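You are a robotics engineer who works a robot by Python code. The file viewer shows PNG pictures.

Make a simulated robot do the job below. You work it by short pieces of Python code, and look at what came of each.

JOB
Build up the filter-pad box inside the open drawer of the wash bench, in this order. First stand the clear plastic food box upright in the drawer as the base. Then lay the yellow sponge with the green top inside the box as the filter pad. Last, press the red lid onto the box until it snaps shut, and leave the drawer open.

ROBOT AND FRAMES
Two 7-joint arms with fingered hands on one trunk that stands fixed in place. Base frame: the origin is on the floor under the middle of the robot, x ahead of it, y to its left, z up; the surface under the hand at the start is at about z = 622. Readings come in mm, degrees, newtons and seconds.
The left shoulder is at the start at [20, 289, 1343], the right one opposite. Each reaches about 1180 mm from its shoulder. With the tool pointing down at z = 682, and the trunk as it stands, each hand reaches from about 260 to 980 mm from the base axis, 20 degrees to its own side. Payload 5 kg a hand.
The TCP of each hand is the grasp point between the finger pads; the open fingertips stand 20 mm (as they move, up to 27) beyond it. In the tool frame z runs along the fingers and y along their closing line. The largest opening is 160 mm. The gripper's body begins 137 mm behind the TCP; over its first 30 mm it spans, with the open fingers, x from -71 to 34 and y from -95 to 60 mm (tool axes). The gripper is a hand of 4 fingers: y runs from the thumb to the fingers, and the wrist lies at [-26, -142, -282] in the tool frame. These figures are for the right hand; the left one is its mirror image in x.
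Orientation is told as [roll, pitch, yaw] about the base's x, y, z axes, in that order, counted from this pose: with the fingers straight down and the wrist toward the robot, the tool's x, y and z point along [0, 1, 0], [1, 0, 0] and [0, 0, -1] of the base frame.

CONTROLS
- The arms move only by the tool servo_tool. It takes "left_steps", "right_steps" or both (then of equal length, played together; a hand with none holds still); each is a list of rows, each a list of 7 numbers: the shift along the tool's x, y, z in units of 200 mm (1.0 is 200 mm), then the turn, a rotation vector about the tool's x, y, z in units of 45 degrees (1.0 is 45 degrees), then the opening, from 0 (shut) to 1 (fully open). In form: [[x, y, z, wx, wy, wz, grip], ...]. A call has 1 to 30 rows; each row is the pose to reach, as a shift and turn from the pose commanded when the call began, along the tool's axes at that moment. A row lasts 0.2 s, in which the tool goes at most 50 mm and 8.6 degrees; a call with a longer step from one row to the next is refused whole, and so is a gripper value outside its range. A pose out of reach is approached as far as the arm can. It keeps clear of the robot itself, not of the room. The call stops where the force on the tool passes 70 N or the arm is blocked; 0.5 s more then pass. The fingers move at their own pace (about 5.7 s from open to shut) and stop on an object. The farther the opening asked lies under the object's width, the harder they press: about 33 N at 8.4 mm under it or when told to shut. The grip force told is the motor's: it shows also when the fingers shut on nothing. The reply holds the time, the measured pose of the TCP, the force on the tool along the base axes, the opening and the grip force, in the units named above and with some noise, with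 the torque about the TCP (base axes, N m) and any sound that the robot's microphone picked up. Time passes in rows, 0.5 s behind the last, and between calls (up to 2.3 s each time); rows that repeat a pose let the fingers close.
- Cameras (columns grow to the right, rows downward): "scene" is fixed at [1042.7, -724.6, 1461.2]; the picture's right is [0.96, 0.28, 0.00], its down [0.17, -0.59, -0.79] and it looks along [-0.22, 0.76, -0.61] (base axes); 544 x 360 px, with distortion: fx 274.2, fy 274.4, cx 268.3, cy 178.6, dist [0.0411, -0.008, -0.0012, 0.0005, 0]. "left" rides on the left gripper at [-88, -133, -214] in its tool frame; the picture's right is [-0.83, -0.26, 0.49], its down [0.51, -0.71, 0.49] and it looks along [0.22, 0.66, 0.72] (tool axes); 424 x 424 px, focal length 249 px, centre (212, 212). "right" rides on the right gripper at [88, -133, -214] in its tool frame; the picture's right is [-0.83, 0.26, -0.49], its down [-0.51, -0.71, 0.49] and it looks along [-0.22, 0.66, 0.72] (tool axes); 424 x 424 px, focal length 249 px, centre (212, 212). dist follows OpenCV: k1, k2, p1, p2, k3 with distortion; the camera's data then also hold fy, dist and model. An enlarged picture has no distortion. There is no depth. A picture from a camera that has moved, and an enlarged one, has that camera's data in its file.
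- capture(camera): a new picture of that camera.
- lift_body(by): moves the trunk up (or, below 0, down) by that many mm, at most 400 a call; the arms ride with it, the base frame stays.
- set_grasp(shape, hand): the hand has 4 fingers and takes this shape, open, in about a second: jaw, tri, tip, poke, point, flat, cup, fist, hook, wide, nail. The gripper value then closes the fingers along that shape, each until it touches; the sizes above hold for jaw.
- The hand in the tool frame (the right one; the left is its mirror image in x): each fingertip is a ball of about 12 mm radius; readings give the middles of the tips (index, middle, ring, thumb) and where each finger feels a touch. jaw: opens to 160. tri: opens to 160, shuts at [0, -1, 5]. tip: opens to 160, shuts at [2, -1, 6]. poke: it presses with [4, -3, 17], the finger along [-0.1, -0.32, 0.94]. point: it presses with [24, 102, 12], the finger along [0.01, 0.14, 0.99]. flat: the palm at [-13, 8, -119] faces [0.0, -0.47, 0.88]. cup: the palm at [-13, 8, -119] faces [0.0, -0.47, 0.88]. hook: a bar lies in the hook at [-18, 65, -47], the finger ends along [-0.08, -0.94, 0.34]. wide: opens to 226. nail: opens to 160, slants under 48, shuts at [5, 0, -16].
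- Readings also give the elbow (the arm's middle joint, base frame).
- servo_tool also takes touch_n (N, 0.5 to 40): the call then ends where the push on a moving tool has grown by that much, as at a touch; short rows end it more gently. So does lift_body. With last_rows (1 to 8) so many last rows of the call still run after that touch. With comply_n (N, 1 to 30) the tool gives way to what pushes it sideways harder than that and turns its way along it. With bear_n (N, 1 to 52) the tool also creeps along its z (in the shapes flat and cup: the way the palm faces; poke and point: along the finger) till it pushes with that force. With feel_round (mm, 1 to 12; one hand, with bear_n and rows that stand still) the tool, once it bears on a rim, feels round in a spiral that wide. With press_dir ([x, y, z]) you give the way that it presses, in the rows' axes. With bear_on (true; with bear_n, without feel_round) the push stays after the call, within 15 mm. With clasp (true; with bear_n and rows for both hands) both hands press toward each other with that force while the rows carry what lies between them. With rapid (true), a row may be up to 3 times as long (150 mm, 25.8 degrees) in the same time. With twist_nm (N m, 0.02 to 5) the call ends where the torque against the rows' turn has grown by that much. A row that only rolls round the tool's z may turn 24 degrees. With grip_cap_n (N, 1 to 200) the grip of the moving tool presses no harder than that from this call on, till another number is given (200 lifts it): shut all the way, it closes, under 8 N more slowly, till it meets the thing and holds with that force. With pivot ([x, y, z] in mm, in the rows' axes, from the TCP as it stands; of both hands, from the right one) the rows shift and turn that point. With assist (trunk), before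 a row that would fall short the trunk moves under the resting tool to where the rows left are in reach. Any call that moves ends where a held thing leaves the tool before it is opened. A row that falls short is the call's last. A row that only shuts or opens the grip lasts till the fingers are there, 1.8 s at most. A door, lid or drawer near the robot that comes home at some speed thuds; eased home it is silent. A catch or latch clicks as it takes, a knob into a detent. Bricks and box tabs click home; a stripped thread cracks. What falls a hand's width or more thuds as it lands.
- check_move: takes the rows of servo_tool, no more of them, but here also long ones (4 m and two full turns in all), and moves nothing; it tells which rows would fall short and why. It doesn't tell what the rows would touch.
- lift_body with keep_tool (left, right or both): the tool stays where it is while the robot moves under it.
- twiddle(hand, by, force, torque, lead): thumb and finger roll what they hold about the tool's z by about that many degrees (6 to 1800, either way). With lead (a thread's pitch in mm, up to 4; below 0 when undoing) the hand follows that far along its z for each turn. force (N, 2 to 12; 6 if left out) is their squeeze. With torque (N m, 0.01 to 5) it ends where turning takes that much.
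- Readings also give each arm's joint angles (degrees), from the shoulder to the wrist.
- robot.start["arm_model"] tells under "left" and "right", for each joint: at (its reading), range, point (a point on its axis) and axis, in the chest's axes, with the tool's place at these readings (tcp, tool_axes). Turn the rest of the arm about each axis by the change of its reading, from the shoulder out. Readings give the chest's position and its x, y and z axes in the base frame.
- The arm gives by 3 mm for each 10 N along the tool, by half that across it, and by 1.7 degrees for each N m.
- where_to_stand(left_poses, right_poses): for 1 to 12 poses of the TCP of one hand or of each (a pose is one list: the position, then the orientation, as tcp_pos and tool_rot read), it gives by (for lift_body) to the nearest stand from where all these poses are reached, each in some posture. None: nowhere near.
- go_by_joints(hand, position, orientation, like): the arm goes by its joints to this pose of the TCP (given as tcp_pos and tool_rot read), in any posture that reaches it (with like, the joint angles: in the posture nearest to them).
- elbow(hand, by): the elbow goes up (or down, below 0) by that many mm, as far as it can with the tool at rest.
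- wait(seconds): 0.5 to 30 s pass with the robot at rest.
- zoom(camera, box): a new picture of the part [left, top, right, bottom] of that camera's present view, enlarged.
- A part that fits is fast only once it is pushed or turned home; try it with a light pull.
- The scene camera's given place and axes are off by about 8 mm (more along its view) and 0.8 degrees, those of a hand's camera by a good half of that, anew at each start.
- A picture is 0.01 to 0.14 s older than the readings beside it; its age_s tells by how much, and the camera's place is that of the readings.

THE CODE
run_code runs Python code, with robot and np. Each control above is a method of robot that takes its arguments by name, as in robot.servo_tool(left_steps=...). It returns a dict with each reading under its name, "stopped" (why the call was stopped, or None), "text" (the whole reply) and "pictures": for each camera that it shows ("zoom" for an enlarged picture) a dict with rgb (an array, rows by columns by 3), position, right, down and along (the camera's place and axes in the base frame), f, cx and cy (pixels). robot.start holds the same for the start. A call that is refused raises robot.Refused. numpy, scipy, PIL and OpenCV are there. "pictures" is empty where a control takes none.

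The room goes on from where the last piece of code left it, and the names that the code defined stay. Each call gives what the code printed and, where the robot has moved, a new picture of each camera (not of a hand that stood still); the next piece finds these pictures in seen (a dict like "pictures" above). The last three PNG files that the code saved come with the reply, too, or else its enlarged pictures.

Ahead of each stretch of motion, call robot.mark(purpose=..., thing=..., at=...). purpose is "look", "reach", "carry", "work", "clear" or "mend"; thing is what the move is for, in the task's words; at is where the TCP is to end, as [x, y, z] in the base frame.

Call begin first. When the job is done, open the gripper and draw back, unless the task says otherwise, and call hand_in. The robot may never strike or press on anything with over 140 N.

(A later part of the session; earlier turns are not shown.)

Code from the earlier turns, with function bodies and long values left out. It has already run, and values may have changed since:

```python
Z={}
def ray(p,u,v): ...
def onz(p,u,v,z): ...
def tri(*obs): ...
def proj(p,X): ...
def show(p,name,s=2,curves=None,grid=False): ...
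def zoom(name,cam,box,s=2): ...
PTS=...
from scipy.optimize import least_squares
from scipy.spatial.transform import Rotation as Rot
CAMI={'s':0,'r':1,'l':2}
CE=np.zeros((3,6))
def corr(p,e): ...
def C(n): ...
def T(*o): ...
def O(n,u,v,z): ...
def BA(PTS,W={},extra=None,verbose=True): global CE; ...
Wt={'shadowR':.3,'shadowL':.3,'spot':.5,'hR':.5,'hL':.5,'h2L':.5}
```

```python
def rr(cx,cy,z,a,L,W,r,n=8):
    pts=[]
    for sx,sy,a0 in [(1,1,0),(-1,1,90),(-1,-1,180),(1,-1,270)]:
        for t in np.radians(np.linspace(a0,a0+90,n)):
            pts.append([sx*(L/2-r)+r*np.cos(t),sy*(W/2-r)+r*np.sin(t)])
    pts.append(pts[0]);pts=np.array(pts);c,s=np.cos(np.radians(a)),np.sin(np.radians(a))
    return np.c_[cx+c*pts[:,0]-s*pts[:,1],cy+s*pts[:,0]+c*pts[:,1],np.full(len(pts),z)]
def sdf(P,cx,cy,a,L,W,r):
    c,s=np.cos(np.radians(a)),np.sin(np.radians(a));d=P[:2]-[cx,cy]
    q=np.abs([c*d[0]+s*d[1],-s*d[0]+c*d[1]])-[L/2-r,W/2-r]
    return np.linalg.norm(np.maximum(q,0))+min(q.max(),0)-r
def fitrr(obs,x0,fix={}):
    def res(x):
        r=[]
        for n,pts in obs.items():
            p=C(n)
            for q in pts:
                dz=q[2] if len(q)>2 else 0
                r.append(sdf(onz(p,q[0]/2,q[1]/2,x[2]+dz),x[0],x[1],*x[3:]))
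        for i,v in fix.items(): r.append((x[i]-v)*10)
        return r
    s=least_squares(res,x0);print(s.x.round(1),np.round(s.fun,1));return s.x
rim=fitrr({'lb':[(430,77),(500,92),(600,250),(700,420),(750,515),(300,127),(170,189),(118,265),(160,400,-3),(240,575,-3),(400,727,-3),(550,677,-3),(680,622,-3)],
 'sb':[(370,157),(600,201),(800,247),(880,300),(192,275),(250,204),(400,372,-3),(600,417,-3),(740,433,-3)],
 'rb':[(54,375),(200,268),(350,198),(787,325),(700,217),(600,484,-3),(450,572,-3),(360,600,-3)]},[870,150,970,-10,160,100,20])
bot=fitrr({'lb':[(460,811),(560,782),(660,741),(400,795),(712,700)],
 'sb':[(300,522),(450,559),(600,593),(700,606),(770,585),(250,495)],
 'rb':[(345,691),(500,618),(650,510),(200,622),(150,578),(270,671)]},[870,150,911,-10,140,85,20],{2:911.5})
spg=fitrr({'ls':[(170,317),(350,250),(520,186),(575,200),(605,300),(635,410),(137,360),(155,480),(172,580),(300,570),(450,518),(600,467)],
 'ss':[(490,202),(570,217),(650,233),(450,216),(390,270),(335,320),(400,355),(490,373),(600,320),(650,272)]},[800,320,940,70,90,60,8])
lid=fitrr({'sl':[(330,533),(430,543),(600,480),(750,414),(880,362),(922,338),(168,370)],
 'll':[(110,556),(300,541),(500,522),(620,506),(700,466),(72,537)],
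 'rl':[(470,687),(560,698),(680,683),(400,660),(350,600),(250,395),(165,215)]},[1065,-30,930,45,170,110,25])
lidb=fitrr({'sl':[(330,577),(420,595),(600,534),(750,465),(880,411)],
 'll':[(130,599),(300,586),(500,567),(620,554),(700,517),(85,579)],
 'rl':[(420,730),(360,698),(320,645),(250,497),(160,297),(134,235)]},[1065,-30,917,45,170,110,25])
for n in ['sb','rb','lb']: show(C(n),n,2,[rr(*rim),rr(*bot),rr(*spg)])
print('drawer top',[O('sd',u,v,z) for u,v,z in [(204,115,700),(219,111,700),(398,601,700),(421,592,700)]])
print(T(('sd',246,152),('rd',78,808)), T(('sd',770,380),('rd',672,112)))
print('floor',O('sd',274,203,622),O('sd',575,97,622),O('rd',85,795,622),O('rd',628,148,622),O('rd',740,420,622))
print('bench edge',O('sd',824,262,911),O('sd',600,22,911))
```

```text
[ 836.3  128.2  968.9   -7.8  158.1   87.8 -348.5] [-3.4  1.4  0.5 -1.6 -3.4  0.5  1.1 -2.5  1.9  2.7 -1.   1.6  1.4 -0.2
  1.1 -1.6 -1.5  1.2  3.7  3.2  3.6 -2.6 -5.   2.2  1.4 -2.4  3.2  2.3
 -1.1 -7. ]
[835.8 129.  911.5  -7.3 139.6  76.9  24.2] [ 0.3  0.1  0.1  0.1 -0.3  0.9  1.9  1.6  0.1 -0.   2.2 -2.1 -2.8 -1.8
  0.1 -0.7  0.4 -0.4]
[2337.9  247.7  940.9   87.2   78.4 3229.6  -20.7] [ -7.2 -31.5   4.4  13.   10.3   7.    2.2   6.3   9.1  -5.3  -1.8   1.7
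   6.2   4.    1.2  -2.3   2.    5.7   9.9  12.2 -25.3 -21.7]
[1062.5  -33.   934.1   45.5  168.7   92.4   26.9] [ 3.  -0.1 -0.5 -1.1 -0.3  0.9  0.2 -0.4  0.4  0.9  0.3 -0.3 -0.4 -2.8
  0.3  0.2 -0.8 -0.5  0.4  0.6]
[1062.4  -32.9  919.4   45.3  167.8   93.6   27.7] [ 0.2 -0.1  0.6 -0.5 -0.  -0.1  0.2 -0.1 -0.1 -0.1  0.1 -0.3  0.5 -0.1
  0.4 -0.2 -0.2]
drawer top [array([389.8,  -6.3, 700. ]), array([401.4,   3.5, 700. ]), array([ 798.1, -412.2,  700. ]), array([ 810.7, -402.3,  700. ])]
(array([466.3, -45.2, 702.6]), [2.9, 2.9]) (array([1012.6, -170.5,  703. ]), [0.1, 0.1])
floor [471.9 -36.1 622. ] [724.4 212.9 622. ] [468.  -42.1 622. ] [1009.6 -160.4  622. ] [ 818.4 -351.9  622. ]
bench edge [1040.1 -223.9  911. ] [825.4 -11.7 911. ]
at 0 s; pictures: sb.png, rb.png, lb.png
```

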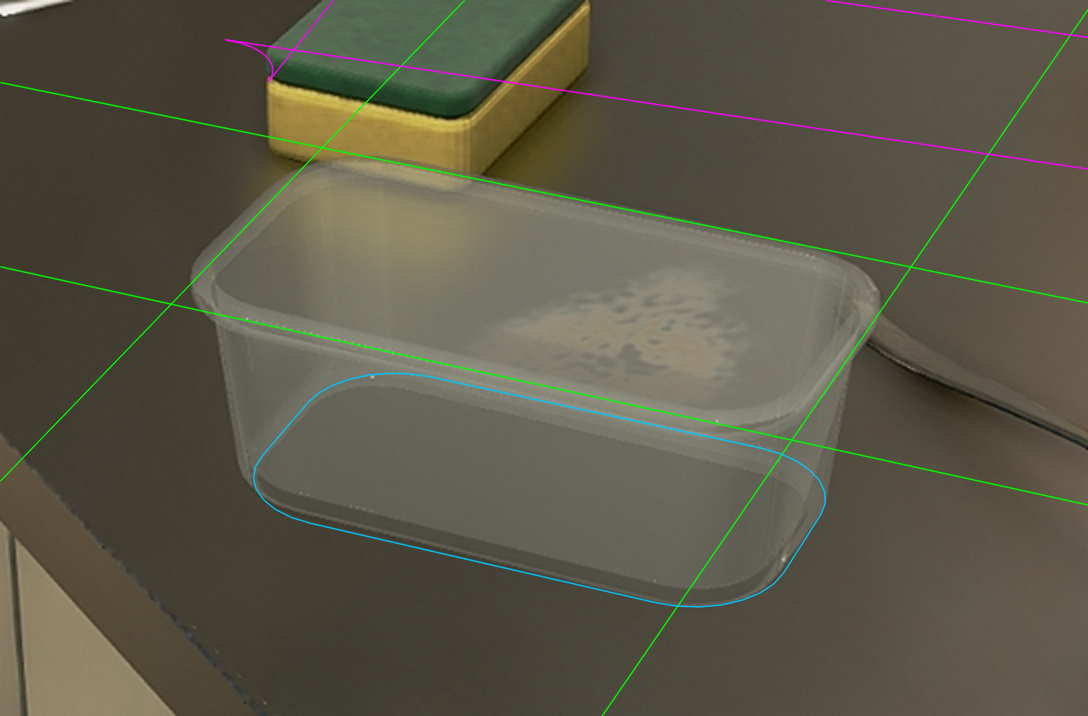

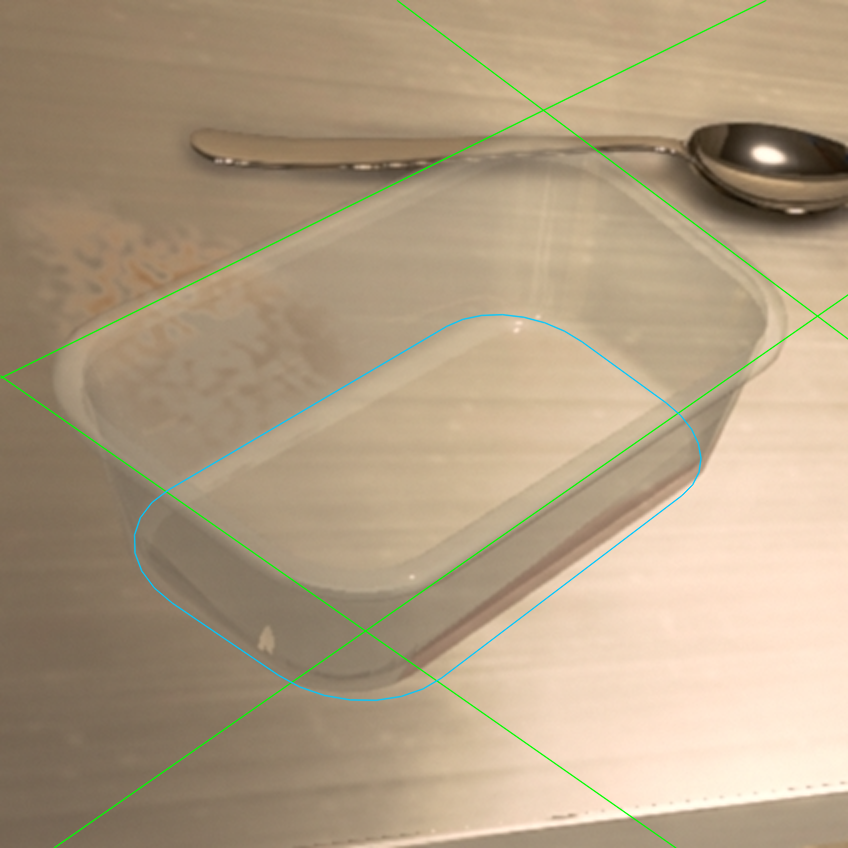

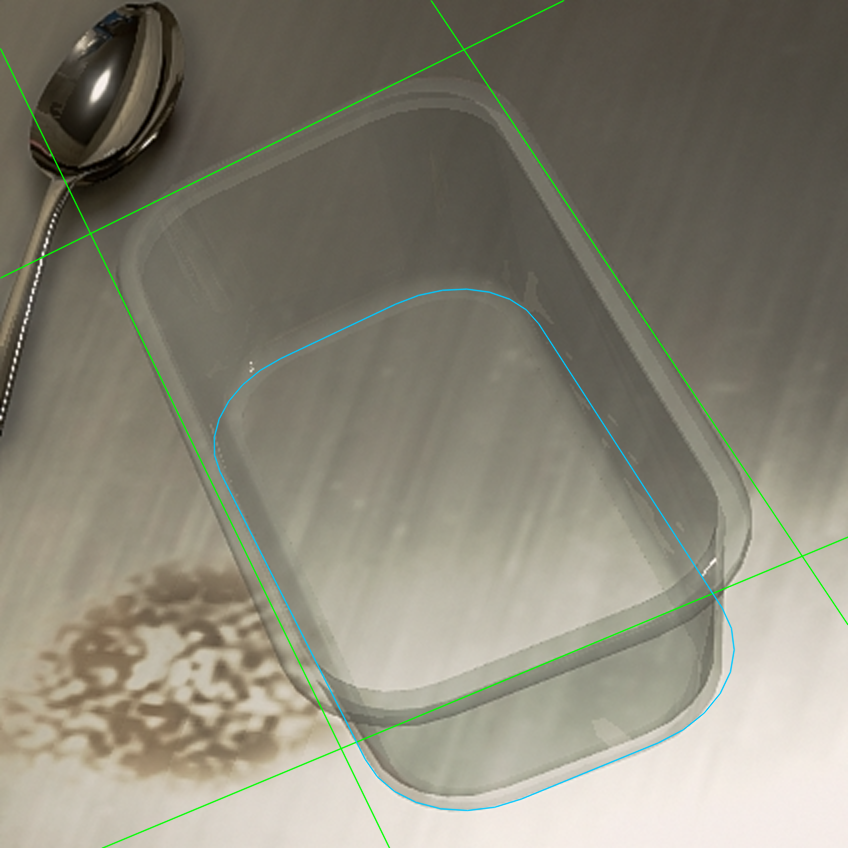

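```python
def fitrr(obs,x0,fix={}):
    def res(x):
        r=[]
        for n,pts in obs.items():
            p=C(n)
            for q in pts:
                dz=q[2] if len(q)>2 else 0
                r.append(sdf(onz(p,q[0]/2,q[1]/2,x[2]+dz),x[0],x[1],*x[3:]))
        for i,v in fix.items(): r.append((x[i]-v)*10)
        r.append((x[6]-x0[6])*0.1)
        return r
    s=least_squares(res,x0,bounds=([-np.inf]*4+[20,20,0],[np.inf]*4+[250,250,40]));print(s.x.round(1),np.round(s.fun,1));return s.x
print(O('ls',390,400,940))
rimobs={'lb':[(430,77),(500,92),(600,250),(700,420),(750,515),(300,127),(170,189),(118,265),(160,400,-3),(240,575,-3),(400,727,-3),(550,677,-3),(680,622,-3)],
 'sb':[(370,157),(600,201),(800,247),(880,300),(192,275),(250,204),(400,372,-3),(600,417,-3),(740,433,-3)],
 'rb':[(54,375),(200,268),(350,198),(787,325),(700,217),(600,484,-3),(450,572,-3),(360,600,-3)]}
rim=fitrr(rimobs,[836,128,969,-8,162,90,26])
bot=fitrr({'lb':[(460,811),(560,782),(660,741),(400,795),(712,700)],
 'sb':[(300,522),(450,559),(600,593),(700,606),(770,585),(250,495)],
 'rb':[(345,691),(500,618),(650,510),(200,622),(150,578),(270,671)]},[836,128,911,-8,140,75,20])
c=O('ls',390,400,940)
spobs={'ls':[(170,317),(350,250),(520,186),(575,200),(605,300),(635,410),(137,360),(155,480),(172,580),(300,570),(450,518),(600,467)],
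 'ss':[(490,202),(570,217),(650,233),(450,216),(390,270),(335,320),(400,355),(490,373),(600,320),(650,272)]}
spg=fitrr(spobs,[c[0],c[1],940,80,90,60,8])
show(C('sb'),'sb',2,[rr(*rim),rr(*bot),rr(*spg)])
show(C('lb'),'lb',2,[rr(*rim),rr(*bot),rr(*spg)])
s2=spg.copy();s2[2]=911
show(C('ls'),'ls',2,[rr(*spg),rr(*s2)])
```

```text
[755.1 322.  940. ]
[835.9 128.3 968.8  -9.8 162.9  90.9  29.4] [ 0.9  0.3 -1.4 -1.6  0.  -1.   0.4  0.9  1.2  0.1  0.2 -1.2 -1.3 -0.1
 -0.4 -1.1 -1.7  1.8  1.2  2.1  0.6 -1.8 -0.5 -0.3  0.5  0.6  1.5  0.9
 -0.8 -0.2  0.3]
[835.4 129.7 909.   -7.2 136.3  73.1  22.2] [-0.1 -0.3 -0.2  0.3  0.3 -0.   0.9  0.8 -0.9  0.4  2.8 -2.2 -1.3 -0.1
 -0.  -0.5  0.3  0.2]
[756.7 322.9 941.5  80.   94.   62.4   8.6] [ 1.   1.   1.1 -0.4 -0.7 -1.1  1.4  1.7  1.8 -1.3 -1.6 -1.7 -1.1 -2.1
 -2.   2.   1.7  1.4  1.5  0.7 -1.8 -1.6  0.1]
at 0 s; pictures: sb.png, lb.png, ls.png
```

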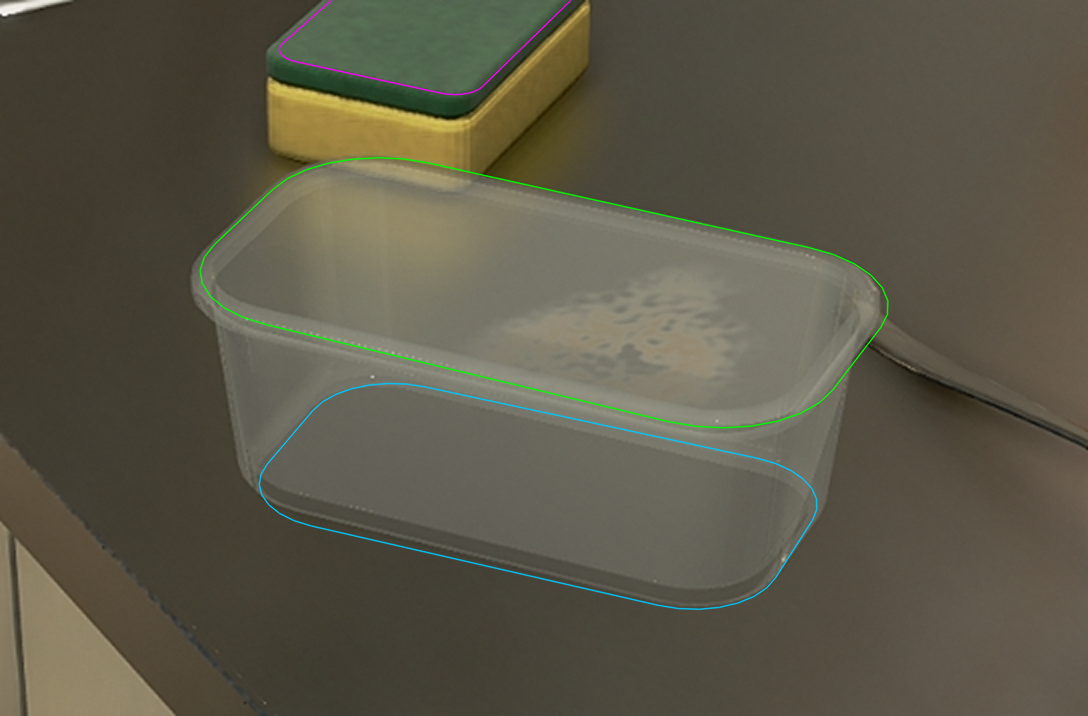

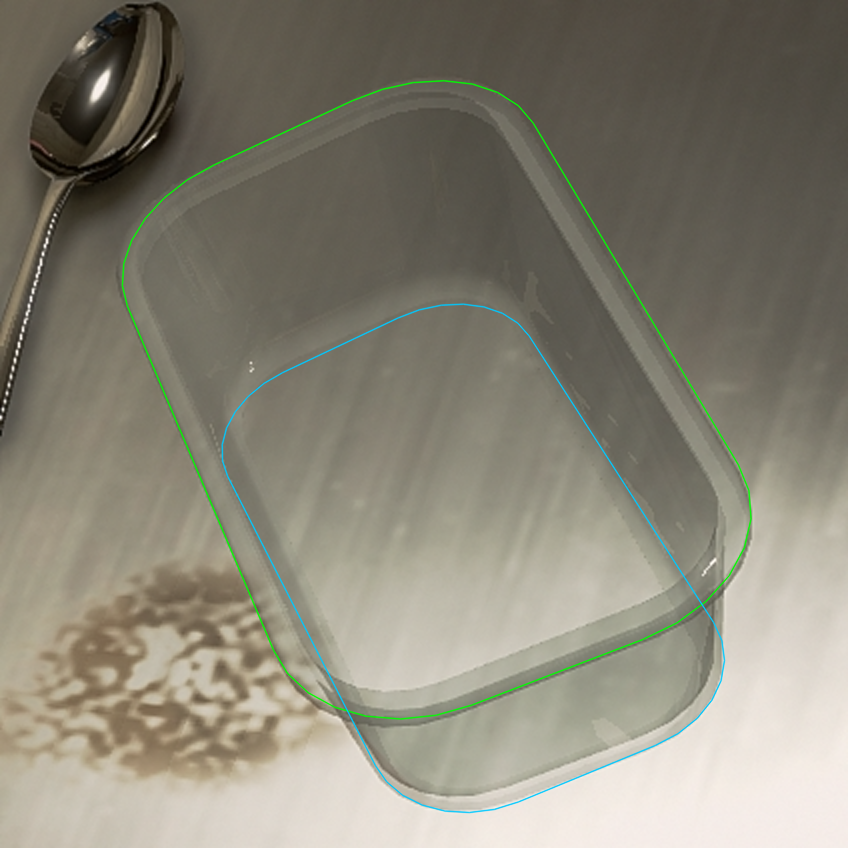

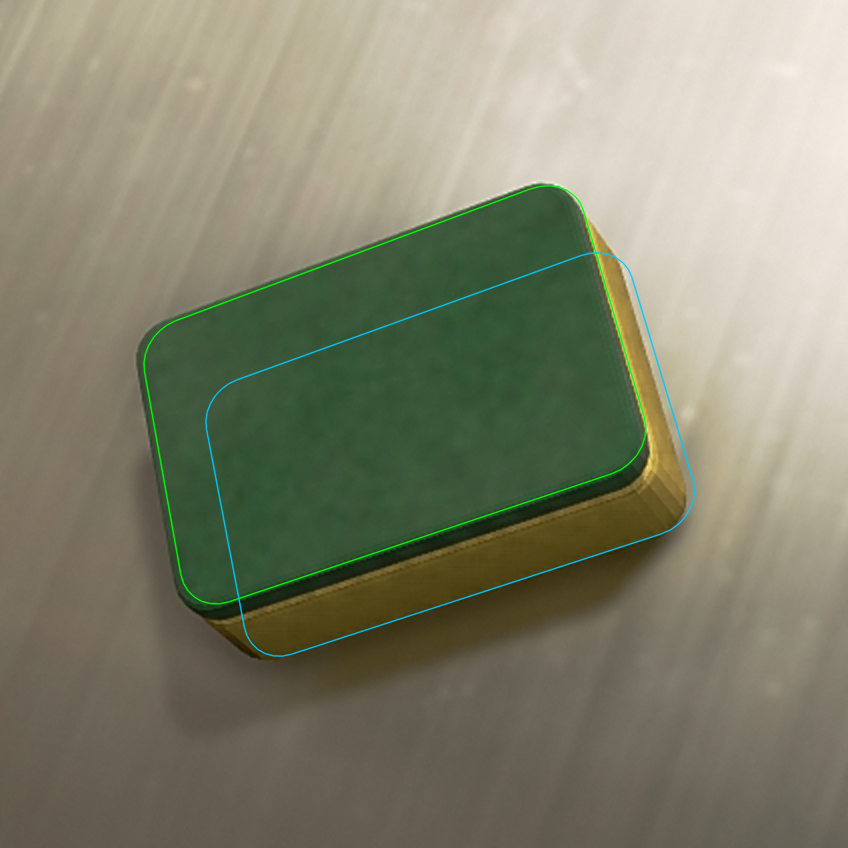

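```python
zoom('sh','scene',[130,50,280,150])
zoom('sh2','scene',[180,0,285,70])
R0=np.array([[0,1,0],[1,0,0],[0,0,-1.]]).T
def Rrpy(rpy): return Rot.from_euler('xyz',rpy,degrees=True).as_matrix()@R0
def rpy(R): return Rot.from_matrix(R@R0.T).as_euler('xyz',degrees=True)
def Ry(yaw,ty=0,tx=0): return Rrpy([0,0,yaw])@Rot.from_euler('x',tx,degrees=True).as_matrix()@Rot.from_euler('y',ty,degrees=True).as_matrix()
def wts(h,p,R):
    r=robot.where_to_stand(**{h+'_poses':[[float(a) for a in list(p)+list(rpy(R))]]}); return r['text']
print('box R',wts('right',[836,128,950],Ry(81)))
print('box L',wts('left',[836,128,950],Ry(-99)))
print('spg L ends',wts('left',[757,323,935],Ry(-100)))
print('spg L ends',wts('left',[757,323,935],Ry(80)))
print('spg R ends',wts('right',[757,323,935],Ry(80)))
print('spg L sides',wts('left',[757,323,935],Ry(-10)))
for off in [0,25,45]:
  for t in [0,15,20,25,30,35,40]:
    R=Ry(-44.6,t); p=np.array([1062.5,-33,932])-off*np.array([.702,.712,0])
    w=p+R@[-26,-142,-282]
    print(off,t,w.round(),np.hypot(w[0]-19,w[1]+290).round(),wts('right',p,R))
```

```text
box R by: None
box L by: None
spg L ends by: -100.0
spg L ends by: -100.0
spg R ends by: None
spg L sides by: 0.0
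0 0 [ 943.   48. 1214.] 984.0 by: None
0 15 [ 893.   -3. 1198.] 919.0 by: None
0 20 [ 877.  -19. 1188.] 899.0 by: None
0 25 [ 861.  -35. 1177.] 880.0 by: None
0 30 [ 847.  -50. 1163.] 862.0 by: None
0 35 [ 833.  -64. 1148.] 845.0 by: None
0 40 [ 820.  -77. 1131.] 829.0 by: None
25 0 [ 926.   30. 1214.] 962.0 by: None
25 15 [ 875.  -21. 1198.] 897.0 by: None
25 20 [ 859.  -37. 1188.] 877.0 by: None
25 25 [ 844.  -53. 1177.] 858.0 by: None
25 30 [ 829.  -68. 1163.] 840.0 by: None
25 35 [ 815.  -81. 1148.] 823.0 by: None
25 40 [ 803.  -94. 1131.] 808.0 by: -200.0
45 0 [ 912.   16. 1214.] 944.0 by: None
45 15 [ 861.  -35. 1198.] 880.0 by: None
45 20 [ 845.  -51. 1188.] 860.0 by: None
45 25 [ 830.  -67. 1177.] 841.0 by: None
45 30 [ 815.  -82. 1163.] 823.0 by: None
45 35 [ 801.  -96. 1148.] 806.0 by: -100.0
45 40 [ 789. -109. 1131.] 791.0 by: -200.0
at 0 s; pictures: scene, sh.png, sh2.png
```

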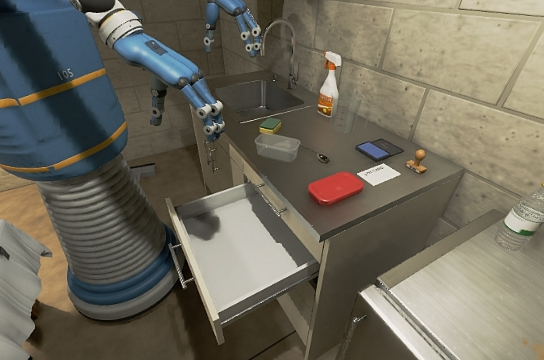

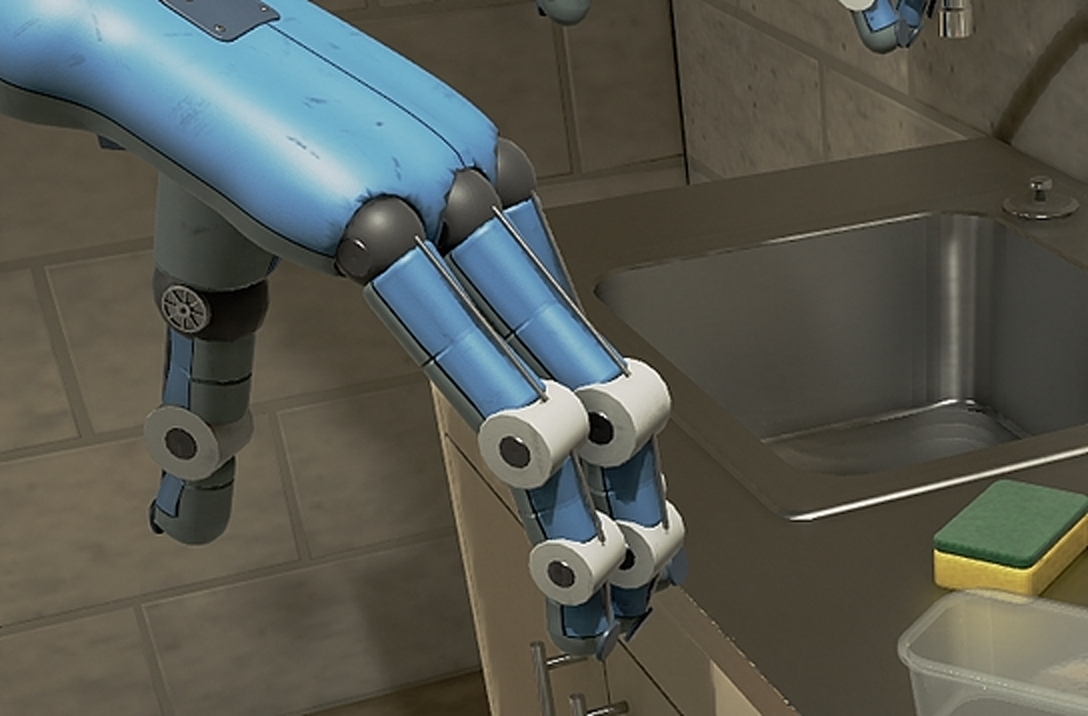

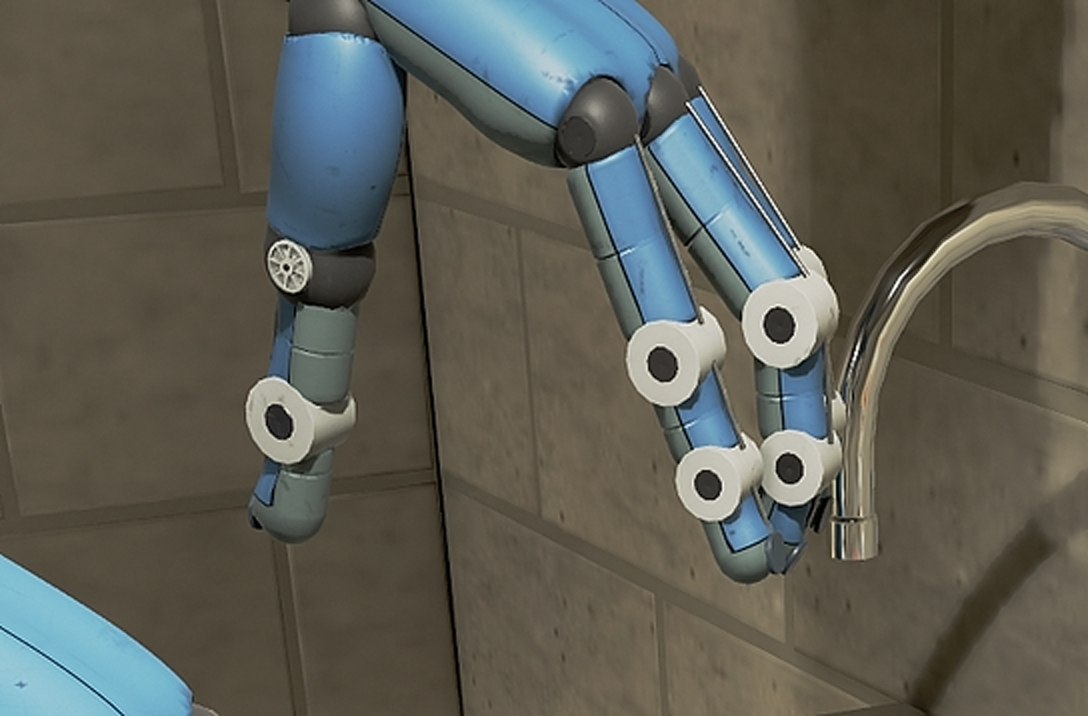

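```python
st=robot.start
CMD={h:(np.array(st[h+'_tcp_pos'],float),Rrpy([0,0,0])) for h in ['left','right']}
def row(h,p,R,g,base=None):
    p0,R0_=base or CMD[h]
    return [float(a) for a in list(R0_.T@(np.array(p)-p0)/200)+list(Rot.from_matrix(R0_.T@R).as_rotvec(degrees=True)/45)+[g]]
def chk(h,poses):
    r=robot.check_move(**{h+'_steps':[row(h,p,R,1) for p,R in poses]}); return r['text']
for t in [0,8,15]:
    print('box R',t,chk('right',[([820,110,1060],Ry(81,t)),([836,128,950],Ry(81,t))]))
for t in [0,-8,-15]:
    print('box L',t,chk('left',[([820,130,1060],Ry(-99,t)),([836,128,950],Ry(-99,t))]))
for off,t in [(0,0),(0,30),(0,35),(0,40),(0,45),(25,25),(25,30),(25,35),(45,20),(45,25),(45,30)]:
    R=Ry(-44.6,t); p=np.array([1062.5,-33,932])-off*np.array([.702,.712,0])
    print('lid',off,t,chk('right',[(p+[0,0,100],R),(p,R)]))
```

```text
box R 0 right hand would fall short: row 2 (row 2: the arm is stretched; short by 18.0 mm and 0.0 degrees; the last pose is in reach with the trunk moved by -50.0 mm; with assist the robot looks for a place from which the rows are in reach)
right fingertips at the last pose, as now bent (base frame): [[838.0, 219.0, 947.0], [868.0, 215.0, 946.0], [897.0, 212.0, 952.0], [820.0, 35.0, 949.0]]
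box R 8 right hand would fall short: row 1, 2 (row 1: the arm is stretched; short by 9.0 mm and 2.0 degrees; no clear posture reaches the last pose from here; it does with the tool turned by [17.0, -24.0, -3.0] degrees about the base axes; with assist the robot looks for a place from which the rows are in reach)
right fingertips at the last pose, as now bent (base frame): [[838.0, 219.0, 949.0], [867.0, 215.0, 944.0], [896.0, 212.0, 946.0], [820.0, 35.0, 949.0]]
box R 15 right hand would fall short: row 1, 2 (row 1: the arm is stretched; short by 27.0 mm and 7.0 degrees; no clear posture reaches the last pose from here; with assist the robot looks for a place from which the rows are in reach)
right fingertips at the last pose, as now bent (base frame): [[837.0, 219.0, 951.0], [866.0, 216.0, 942.0], [895.0, 212.0, 940.0], [820.0, 35.0, 950.0]]
box L 0 left hand would fall short: row 2 (row 2: the arm is stretched; short by 28.0 mm and 0.0 degrees; the last pose is in reach with the trunk moved by -100.0 mm; with assist the robot looks for a place from which the rows are in reach)
left fingertips at the last pose, as now bent (base frame): [[810.0, 40.0, 947.0], [839.0, 34.0, 946.0], [868.0, 28.0, 952.0], [849.0, 220.0, 949.0]]
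box L -8 left hand would fall short: row 1, 2 (row 1: the arm is stretched; short by 16.0 mm and 5.0 degrees; no clear posture reaches the last pose from here; it does with the tool turned by [17.0, -24.0, -3.0] degrees about the base axes; with assist the robot looks for a place from which the rows are in reach)
left fingertips at the last pose, as now bent (base frame): [[809.0, 40.0, 948.0], [838.0, 34.0, 943.0], [867.0, 28.0, 945.0], [849.0, 220.0, 949.0]]
box L -15 left hand would fall short: row 1, 2 (row 1: the arm is stretched; short by 36.0 mm and 10.0 degrees; no clear posture reaches the last pose from here; it does with the tool turned by [-5.0, -30.0, 0.0] degrees about the base axes; with assist the robot looks for a place from which the rows are in reach)
left fingertips at the last pose, as now bent (base frame): [[809.0, 40.0, 950.0], [837.0, 34.0, 941.0], [866.0, 29.0, 939.0], [849.0, 220.0, 949.0]]
lid 0 0 right hand would fall short: row 1, 2 (row 1: the arm is stretched; short by 101.0 mm and 10.0 degrees; no clear posture reaches the last pose from here; with assist the robot looks for a place from which the rows are in reach)
right fingertips at the last pose, as now bent (base frame): [[1134.0, -89.0, 929.0], [1114.0, -112.0, 928.0], [1094.0, -133.0, 934.0], [995.0, 32.0, 931.0]]
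lid 0 30 right hand would fall short: row 2 (row 2: the arm is stretched; short by 80.0 mm and 0.0 degrees; the last pose is in reach with the trunk moved by -100.0 mm; with assist the robot looks for a place from which the rows are in reach)
right fingertips at the last pose, as now bent (base frame): [[1135.0, -89.0, 936.0], [1118.0, -108.0, 920.0], [1099.0, -128.0, 910.0], [996.0, 33.0, 932.0]]
lid 0 35 every row is in reach
right fingertips at the last pose, as now bent (base frame): [[1135.0, -89.0, 937.0], [1119.0, -107.0, 919.0], [1100.0, -127.0, 907.0], [996.0, 33.0, 932.0]]
lid 0 40 every row is in reach
right fingertips at the last pose, as now bent (base frame): [[1135.0, -89.0, 938.0], [1120.0, -106.0, 918.0], [1102.0, -125.0, 903.0], [997.0, 33.0, 932.0]]
lid 0 45 every row is in reach
right fingertips at the last pose, as now bent (base frame): [[1134.0, -89.0, 939.0], [1121.0, -105.0, 917.0], [1104.0, -123.0, 900.0], [997.0, 33.0, 932.0]]
lid 25 25 right hand would fall short: row 2 (row 2: the arm is stretched; short by 40.0 mm and 0.0 degrees; the last pose is in reach with the trunk moved by -50.0 mm; with assist the robot looks for a place from which the rows are in reach)
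right fingertips at the last pose, as now bent (base frame): [[1117.0, -107.0, 934.0], [1099.0, -126.0, 921.0], [1080.0, -148.0, 914.0], [979.0, 15.0, 932.0]]
lid 25 30 every row is in reach
right fingertips at the last pose, as now bent (base frame): [[1117.0, -107.0, 936.0], [1100.0, -125.0, 920.0], [1081.0, -146.0, 910.0], [979.0, 15.0, 932.0]]
lid 25 35 every row is in reach
right fingertips at the last pose, as now bent (base frame): [[1117.0, -107.0, 937.0], [1101.0, -124.0, 919.0], [1083.0, -145.0, 907.0], [979.0, 15.0, 932.0]]
lid 45 20 right hand would fall short: row 2 (row 2: the arm is stretched; short by 38.0 mm and 0.0 degrees; the last pose is in reach with the trunk moved by -50.0 mm; with assist the robot looks for a place from which the rows are in reach)
right fingertips at the last pose, as now bent (base frame): [[1103.0, -121.0, 933.0], [1084.0, -141.0, 922.0], [1065.0, -163.0, 918.0], [964.0, 0.0, 932.0]]
lid 45 25 every row is in reach
right fingertips at the last pose, as now bent (base frame): [[1103.0, -121.0, 934.0], [1085.0, -141.0, 921.0], [1066.0, -162.0, 914.0], [965.0, 1.0, 932.0]]
lid 45 30 every row is in reach
right fingertips at the last pose, as now bent (base frame): [[1103.0, -121.0, 936.0], [1086.0, -140.0, 920.0], [1067.0, -160.0, 910.0], [965.0, 1.0, 932.0]]
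at 0 s; pictures: scene
```

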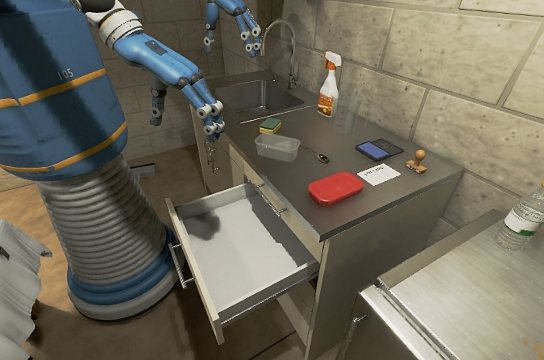

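```python
for k,n in [('scene','s0'),('right','r0'),('left','l0')]: Z[n]=robot.start['pictures'][k]
print('spout',T(('sh2',855,555),('l0',90,766)))
print('spoon end',T(('rb',195,142),('l1',240,492)),'bowl',T(('rc',325,750),('lc',730,622)))
print('jug',O('s1',738,160,911),'spray',O('s1',650,70,911))
from scipy.interpolate import PchipInterpolator, CubicSpline
from scipy.spatial.transform import Slerp
GR={'left':1.0,'right':1.0}
def plan(h,wps,vmax=42,wmax=7.5,nmin=3,blend=35):
    # wps: (pos,R,grip); polyline with rounded corners, eased in and out
    P=[CMD[h][0]]+[np.array(w[0],float) for w in wps];Rs=[CMD[h][1]]+[w[1] for w in wps];G=[GR[h]]+[w[2] for w in wps]
    d=[max(np.linalg.norm(P[i+1]-P[i]),np.degrees(Rot.from_matrix(Rs[i].T@Rs[i+1]).magnitude())*vmax/wmax,1e-2) for i in range(len(wps))]
    s=np.r_[0,np.cumsum(d)];sl=Slerp(s,Rot.from_matrix(Rs));P=np.array(P)
    def at(u):
        b=min(blend,u,s[-1]-u); us=np.clip(u+np.linspace(-b,b,15),0,s[-1])
        return np.array([np.interp(us,s,P[:,k]).mean() for k in range(3)]),sl(us).mean().as_matrix(),float(np.interp(u,s,G))
    for n in range(nmin,200):
        k=np.arange(n);v=np.minimum(1,np.minimum((k+1)/2.5,(n-k)/3.5))
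        if s[-1]/v.sum()*v.max()<=vmax: break
    u=np.clip(np.cumsum(v)/v.sum()*s[-1],0,s[-1])
    return [at(a) for a in u]
LAST=[None]
def rep(r,hs):
    LAST[0]=r
    print('t',r['time_s'],'stopped:',r['stopped'],[l for l in r['text'].split('\n') if any(w in l.lower() for w in ['sound','click','thud','short','snap'])])
    for h in hs: print({k[len(h)+1:]:v for k,v in r.items() if k.startswith(h)})
def play(paths,check=False,**kw):
    a={h+'_steps':[row(h,*q) for q in pa] for h,pa in paths.items()}
    if check: print(len(list(a.values())[0]),robot.check_move(**a)['text']);return
    r=robot.servo_tool(**a,**kw)
    for h,pa in paths.items():
        m=(np.array(r[h+'_tcp_pos'],float),Rrpy(r[h+'_tool_rot']))
        CMD[h]=m if (r['stopped'] or 'bear_n' in kw or 'comply_n' in kw) else (np.array(pa[-1][0],float),pa[-1][1]); GR[h]=pa[-1][2]
        print('aim-meas',(pa[-1][0]-m[0]).round(1),Rot.from_matrix(pa[-1][1]@m[1].T).as_rotvec(degrees=True).round(2))
    rep(r,paths);return r
Rb=Ry(80.7,-4); pb=np.array([836,128.5,953])+8*Rb[:,0]*[1,1,0]
print(pb, pb+Rb@[-26,-142,-282])
print(rpy(Rb))
```

```text
spout (array([ 606. ,  711.1, 1116.9]), [2.2, 2.2])
spoon end (array([893.6, 237.4, 915.7]), [0.3, 0.3]) bowl (array([1005.9,  128.2,  924.1]), [0.6, 0.6])
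jug [1053.4  425.9  911. ] spray [973.4 571.9 911. ]
[828.12438572 129.7896813  953.        ] [ 811.35962943  -11.35633327 1236.12673049]
[-4.   0.  80.7]
at 0 s; pictures: none, as the robot has not moved
```

```python
robot.mark(purpose="reach",thing="clear plastic food box",at=[828,130,953])
r=robot.lift_body(by=-120); print(r['text'])
for h in CMD: CMD[h]=(np.array(r[h+'_tcp_pos'],float),Rrpy([0,0,0]))
pa=plan('right',[([770,50,1030],Ry(60,-3),0.85),(pb+[0,0,62],Rb,0.78)])
play({'right':pa+[(pb,Rb,.78)]},check=True)
```

```text
time_s: 2.2
left_tcp_pos: [598.0, 325.0, 1098.9]
left_tool_rot: [-0.2, 0.1, -0.1]
left_force: [-0.6, -0.9, -0.5]
left_moment: [-0.01, 0.02, -0.01]
left_width: 159.8
left_grip_force: 0.1
left_shape: jaw
left_fingertips: [[-11.2, 91.6, 4.1], [18.9, 92.0, 5.2], [47.3, 93.0, -0.4], [0.6, -92.9, 2.8]]
left_joint angles: [169.8, 6.6, -4.8, 124.6, -6.6, -7.7, -1.5]
left_elbow: [131.6, 341.4, 1649.1]
right_tcp_pos: [652.0, -138.5, 1016.4]
right_tool_rot: [-0.1, 0.0, 0.1]
right_force: [-0.4, -0.4, 0.8]
right_moment: [-0.01, 0.04, 0.01]
right_width: 159.5
right_grip_force: 0.0
right_shape: jaw
right_fingertips: [[11.4, 91.3, 4.6], [-19.6, 92.4, 5.6], [-48.6, 92.6, 0.0], [0.0, -92.8, 2.5]]
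right_joint angles: [156.9, -14.2, 7.5, 117.9, 33.4, -0.9, -17.4]
right_elbow: [221.8, -177.2, 1607.9]
trunk travel left (down, up): [-224.0, 466.0]
chest position: [6.3, 1.5, 1221.8]
chest axes: [[1.0, 0.0, -0.0059], [0.0, 1.0, -0.0013], [0.0059, 0.0013, 1.0]]
14 every row is in reach
right fingertips at the last pose, as now bent (base frame): [[831.0, 220.0, 948.0], [860.0, 216.0, 949.0], [889.0, 212.0, 957.0], [812.0, 36.0, 951.0]]
at 2 s; pictures: scene, right, left
```

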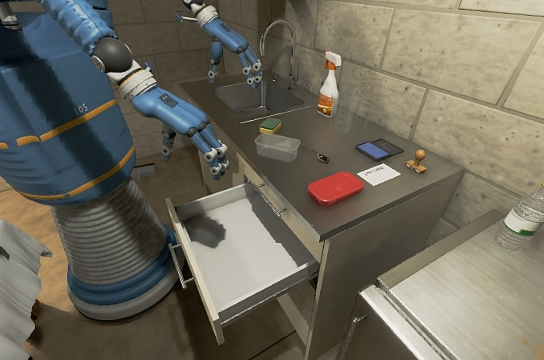

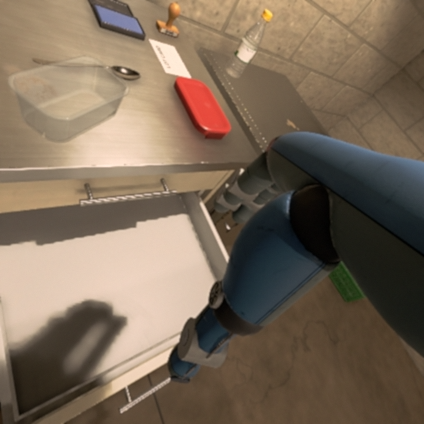

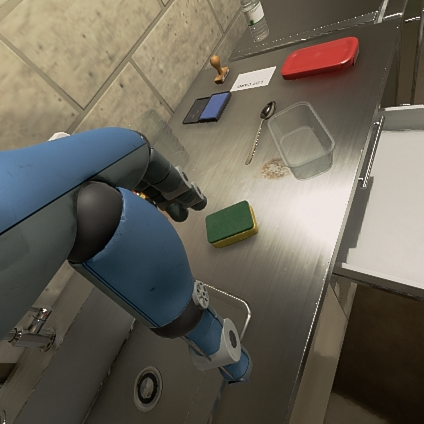

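```python
def zat(name,X,half,s=2):
    cam={'s':'scene','r':'right','l':'left'}[name[0]]
    p=corr(robot.capture(camera=cam)['pictures'][cam],CE[CAMI[name[0]]]);u,v=proj(p,X)[0]
    H,W=p['rgb'].shape[:2];hw=half*W/H
    u=np.clip(u,hw,W-hw);v=np.clip(v,half,H-half)
    r=robot.zoom(camera=cam,box=[int(u-hw),int(v-half),int(u+hw),int(v+half)]);Z[name]=r['pictures']['zoom']
    if s: show(Z[name],name,s)
    return Z[name]
zat('rc2',[1195,100,911],45,0);zat('lc2',[1195,100,911],45,0);zat('rl2',[1062,-33,930],42,0);zat('ll2',[1062,-33,930],48,0);zat('ls2',[757,323,930],40,0);zat('lb2',[836,128,945],50,0)
r=play({'right':pa})
zat('sb3',[836,128,1000],45);zat('lb3',[836,128,975],70);zat('rb3',[836,128,950],110);
```

```text
aim-meas [-0.1 -0.1  2. ] [ 0.13 -0.43 -0.2 ]
t 5.3 stopped: None []
{'tcp_pos': [828.2, 129.9, 1013.0], 'tool_rot': [-3.6, 0.2, 80.9], 'force': [0.6, 0.8, -0.3], 'moment': [-0.03, -0.05, 0.0], 'width': 126.5, 'grip_force': 0.0, 'shape': 'jaw', 'fingertips': [[10.0, 76.4, 7.4], [-18.9, 72.9, 6.0], [-47.7, 76.0, -0.6], [0.1, -73.0, 4.9]], 'joint angles': [112.1, -9.1, 34.5, 38.7, 3.4, -55.0, -66.7], 'elbow': [438.1, -200.4, 1363.4], "joints allow a turn about the tool's z of": [50.0, 0.0]}
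at 5 s; pictures: scene, right, sb3.png, lb3.png, rb3.png
```

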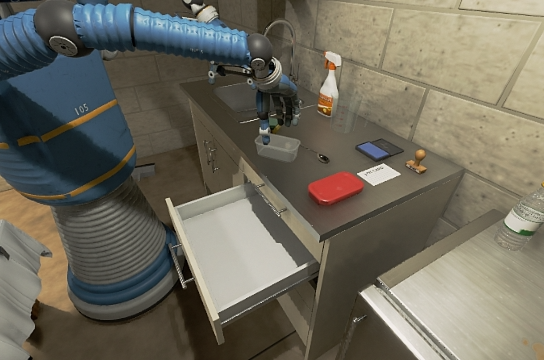

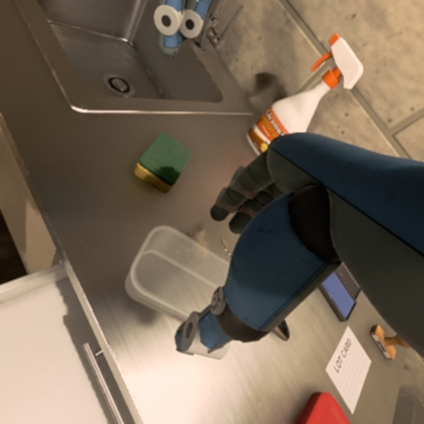

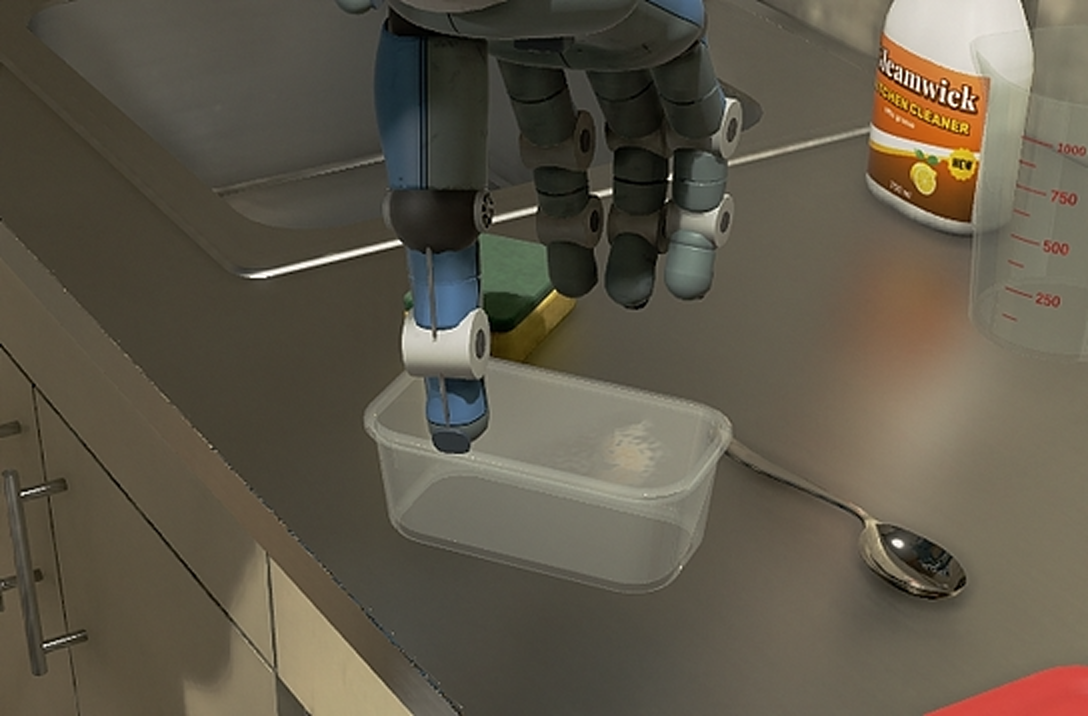

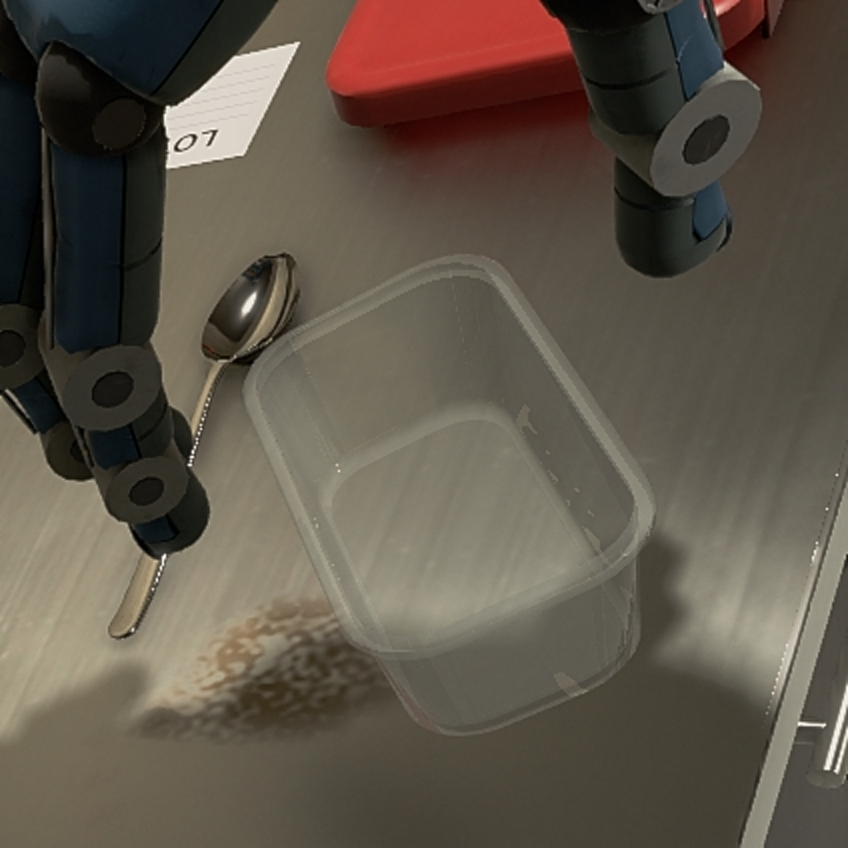

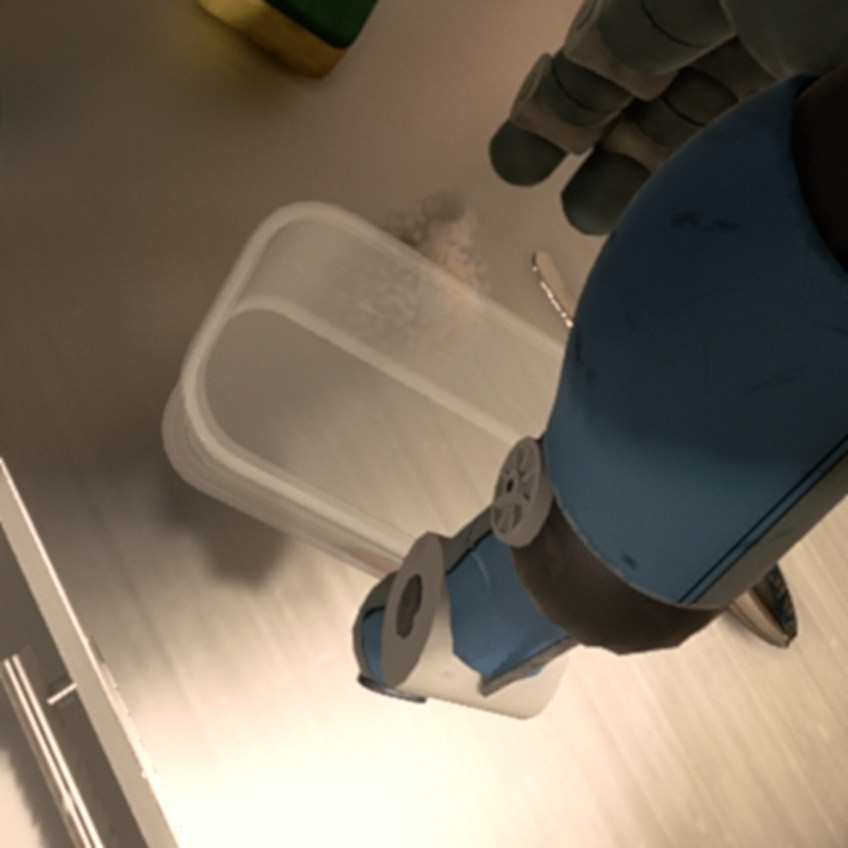

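```python
def tips(r,h):
    return np.array(r[h+'_tcp_pos'])+np.array(r[h+'_fingertips'])@Rrpy(r[h+'_tool_rot']).T
def ball(p,c,rad=12):
    d=c-p['position'];d/=np.linalg.norm(d);a=np.cross(d,[0.1,0.2,1]);a/=np.linalg.norm(a);b=np.cross(d,a)
    t=np.linspace(0,2*np.pi,30);return c+rad*(np.outer(np.cos(t),a)+np.outer(np.sin(t),b))
r3=r
zat('rc3',[1195,100,911],55,0);zat('rs3',[757,323,930],45,0);zat('scam3',[720,15,1230],35,0)
for n in ['sb3','lb3','rb3']: show(C(n),n,2,[rr(*rim),rr(*bot)]+[ball(C(n),c) for c in tips(r,'right')])
```

```text
at 5 s; pictures: sb3.png, lb3.png, rb3.png
```

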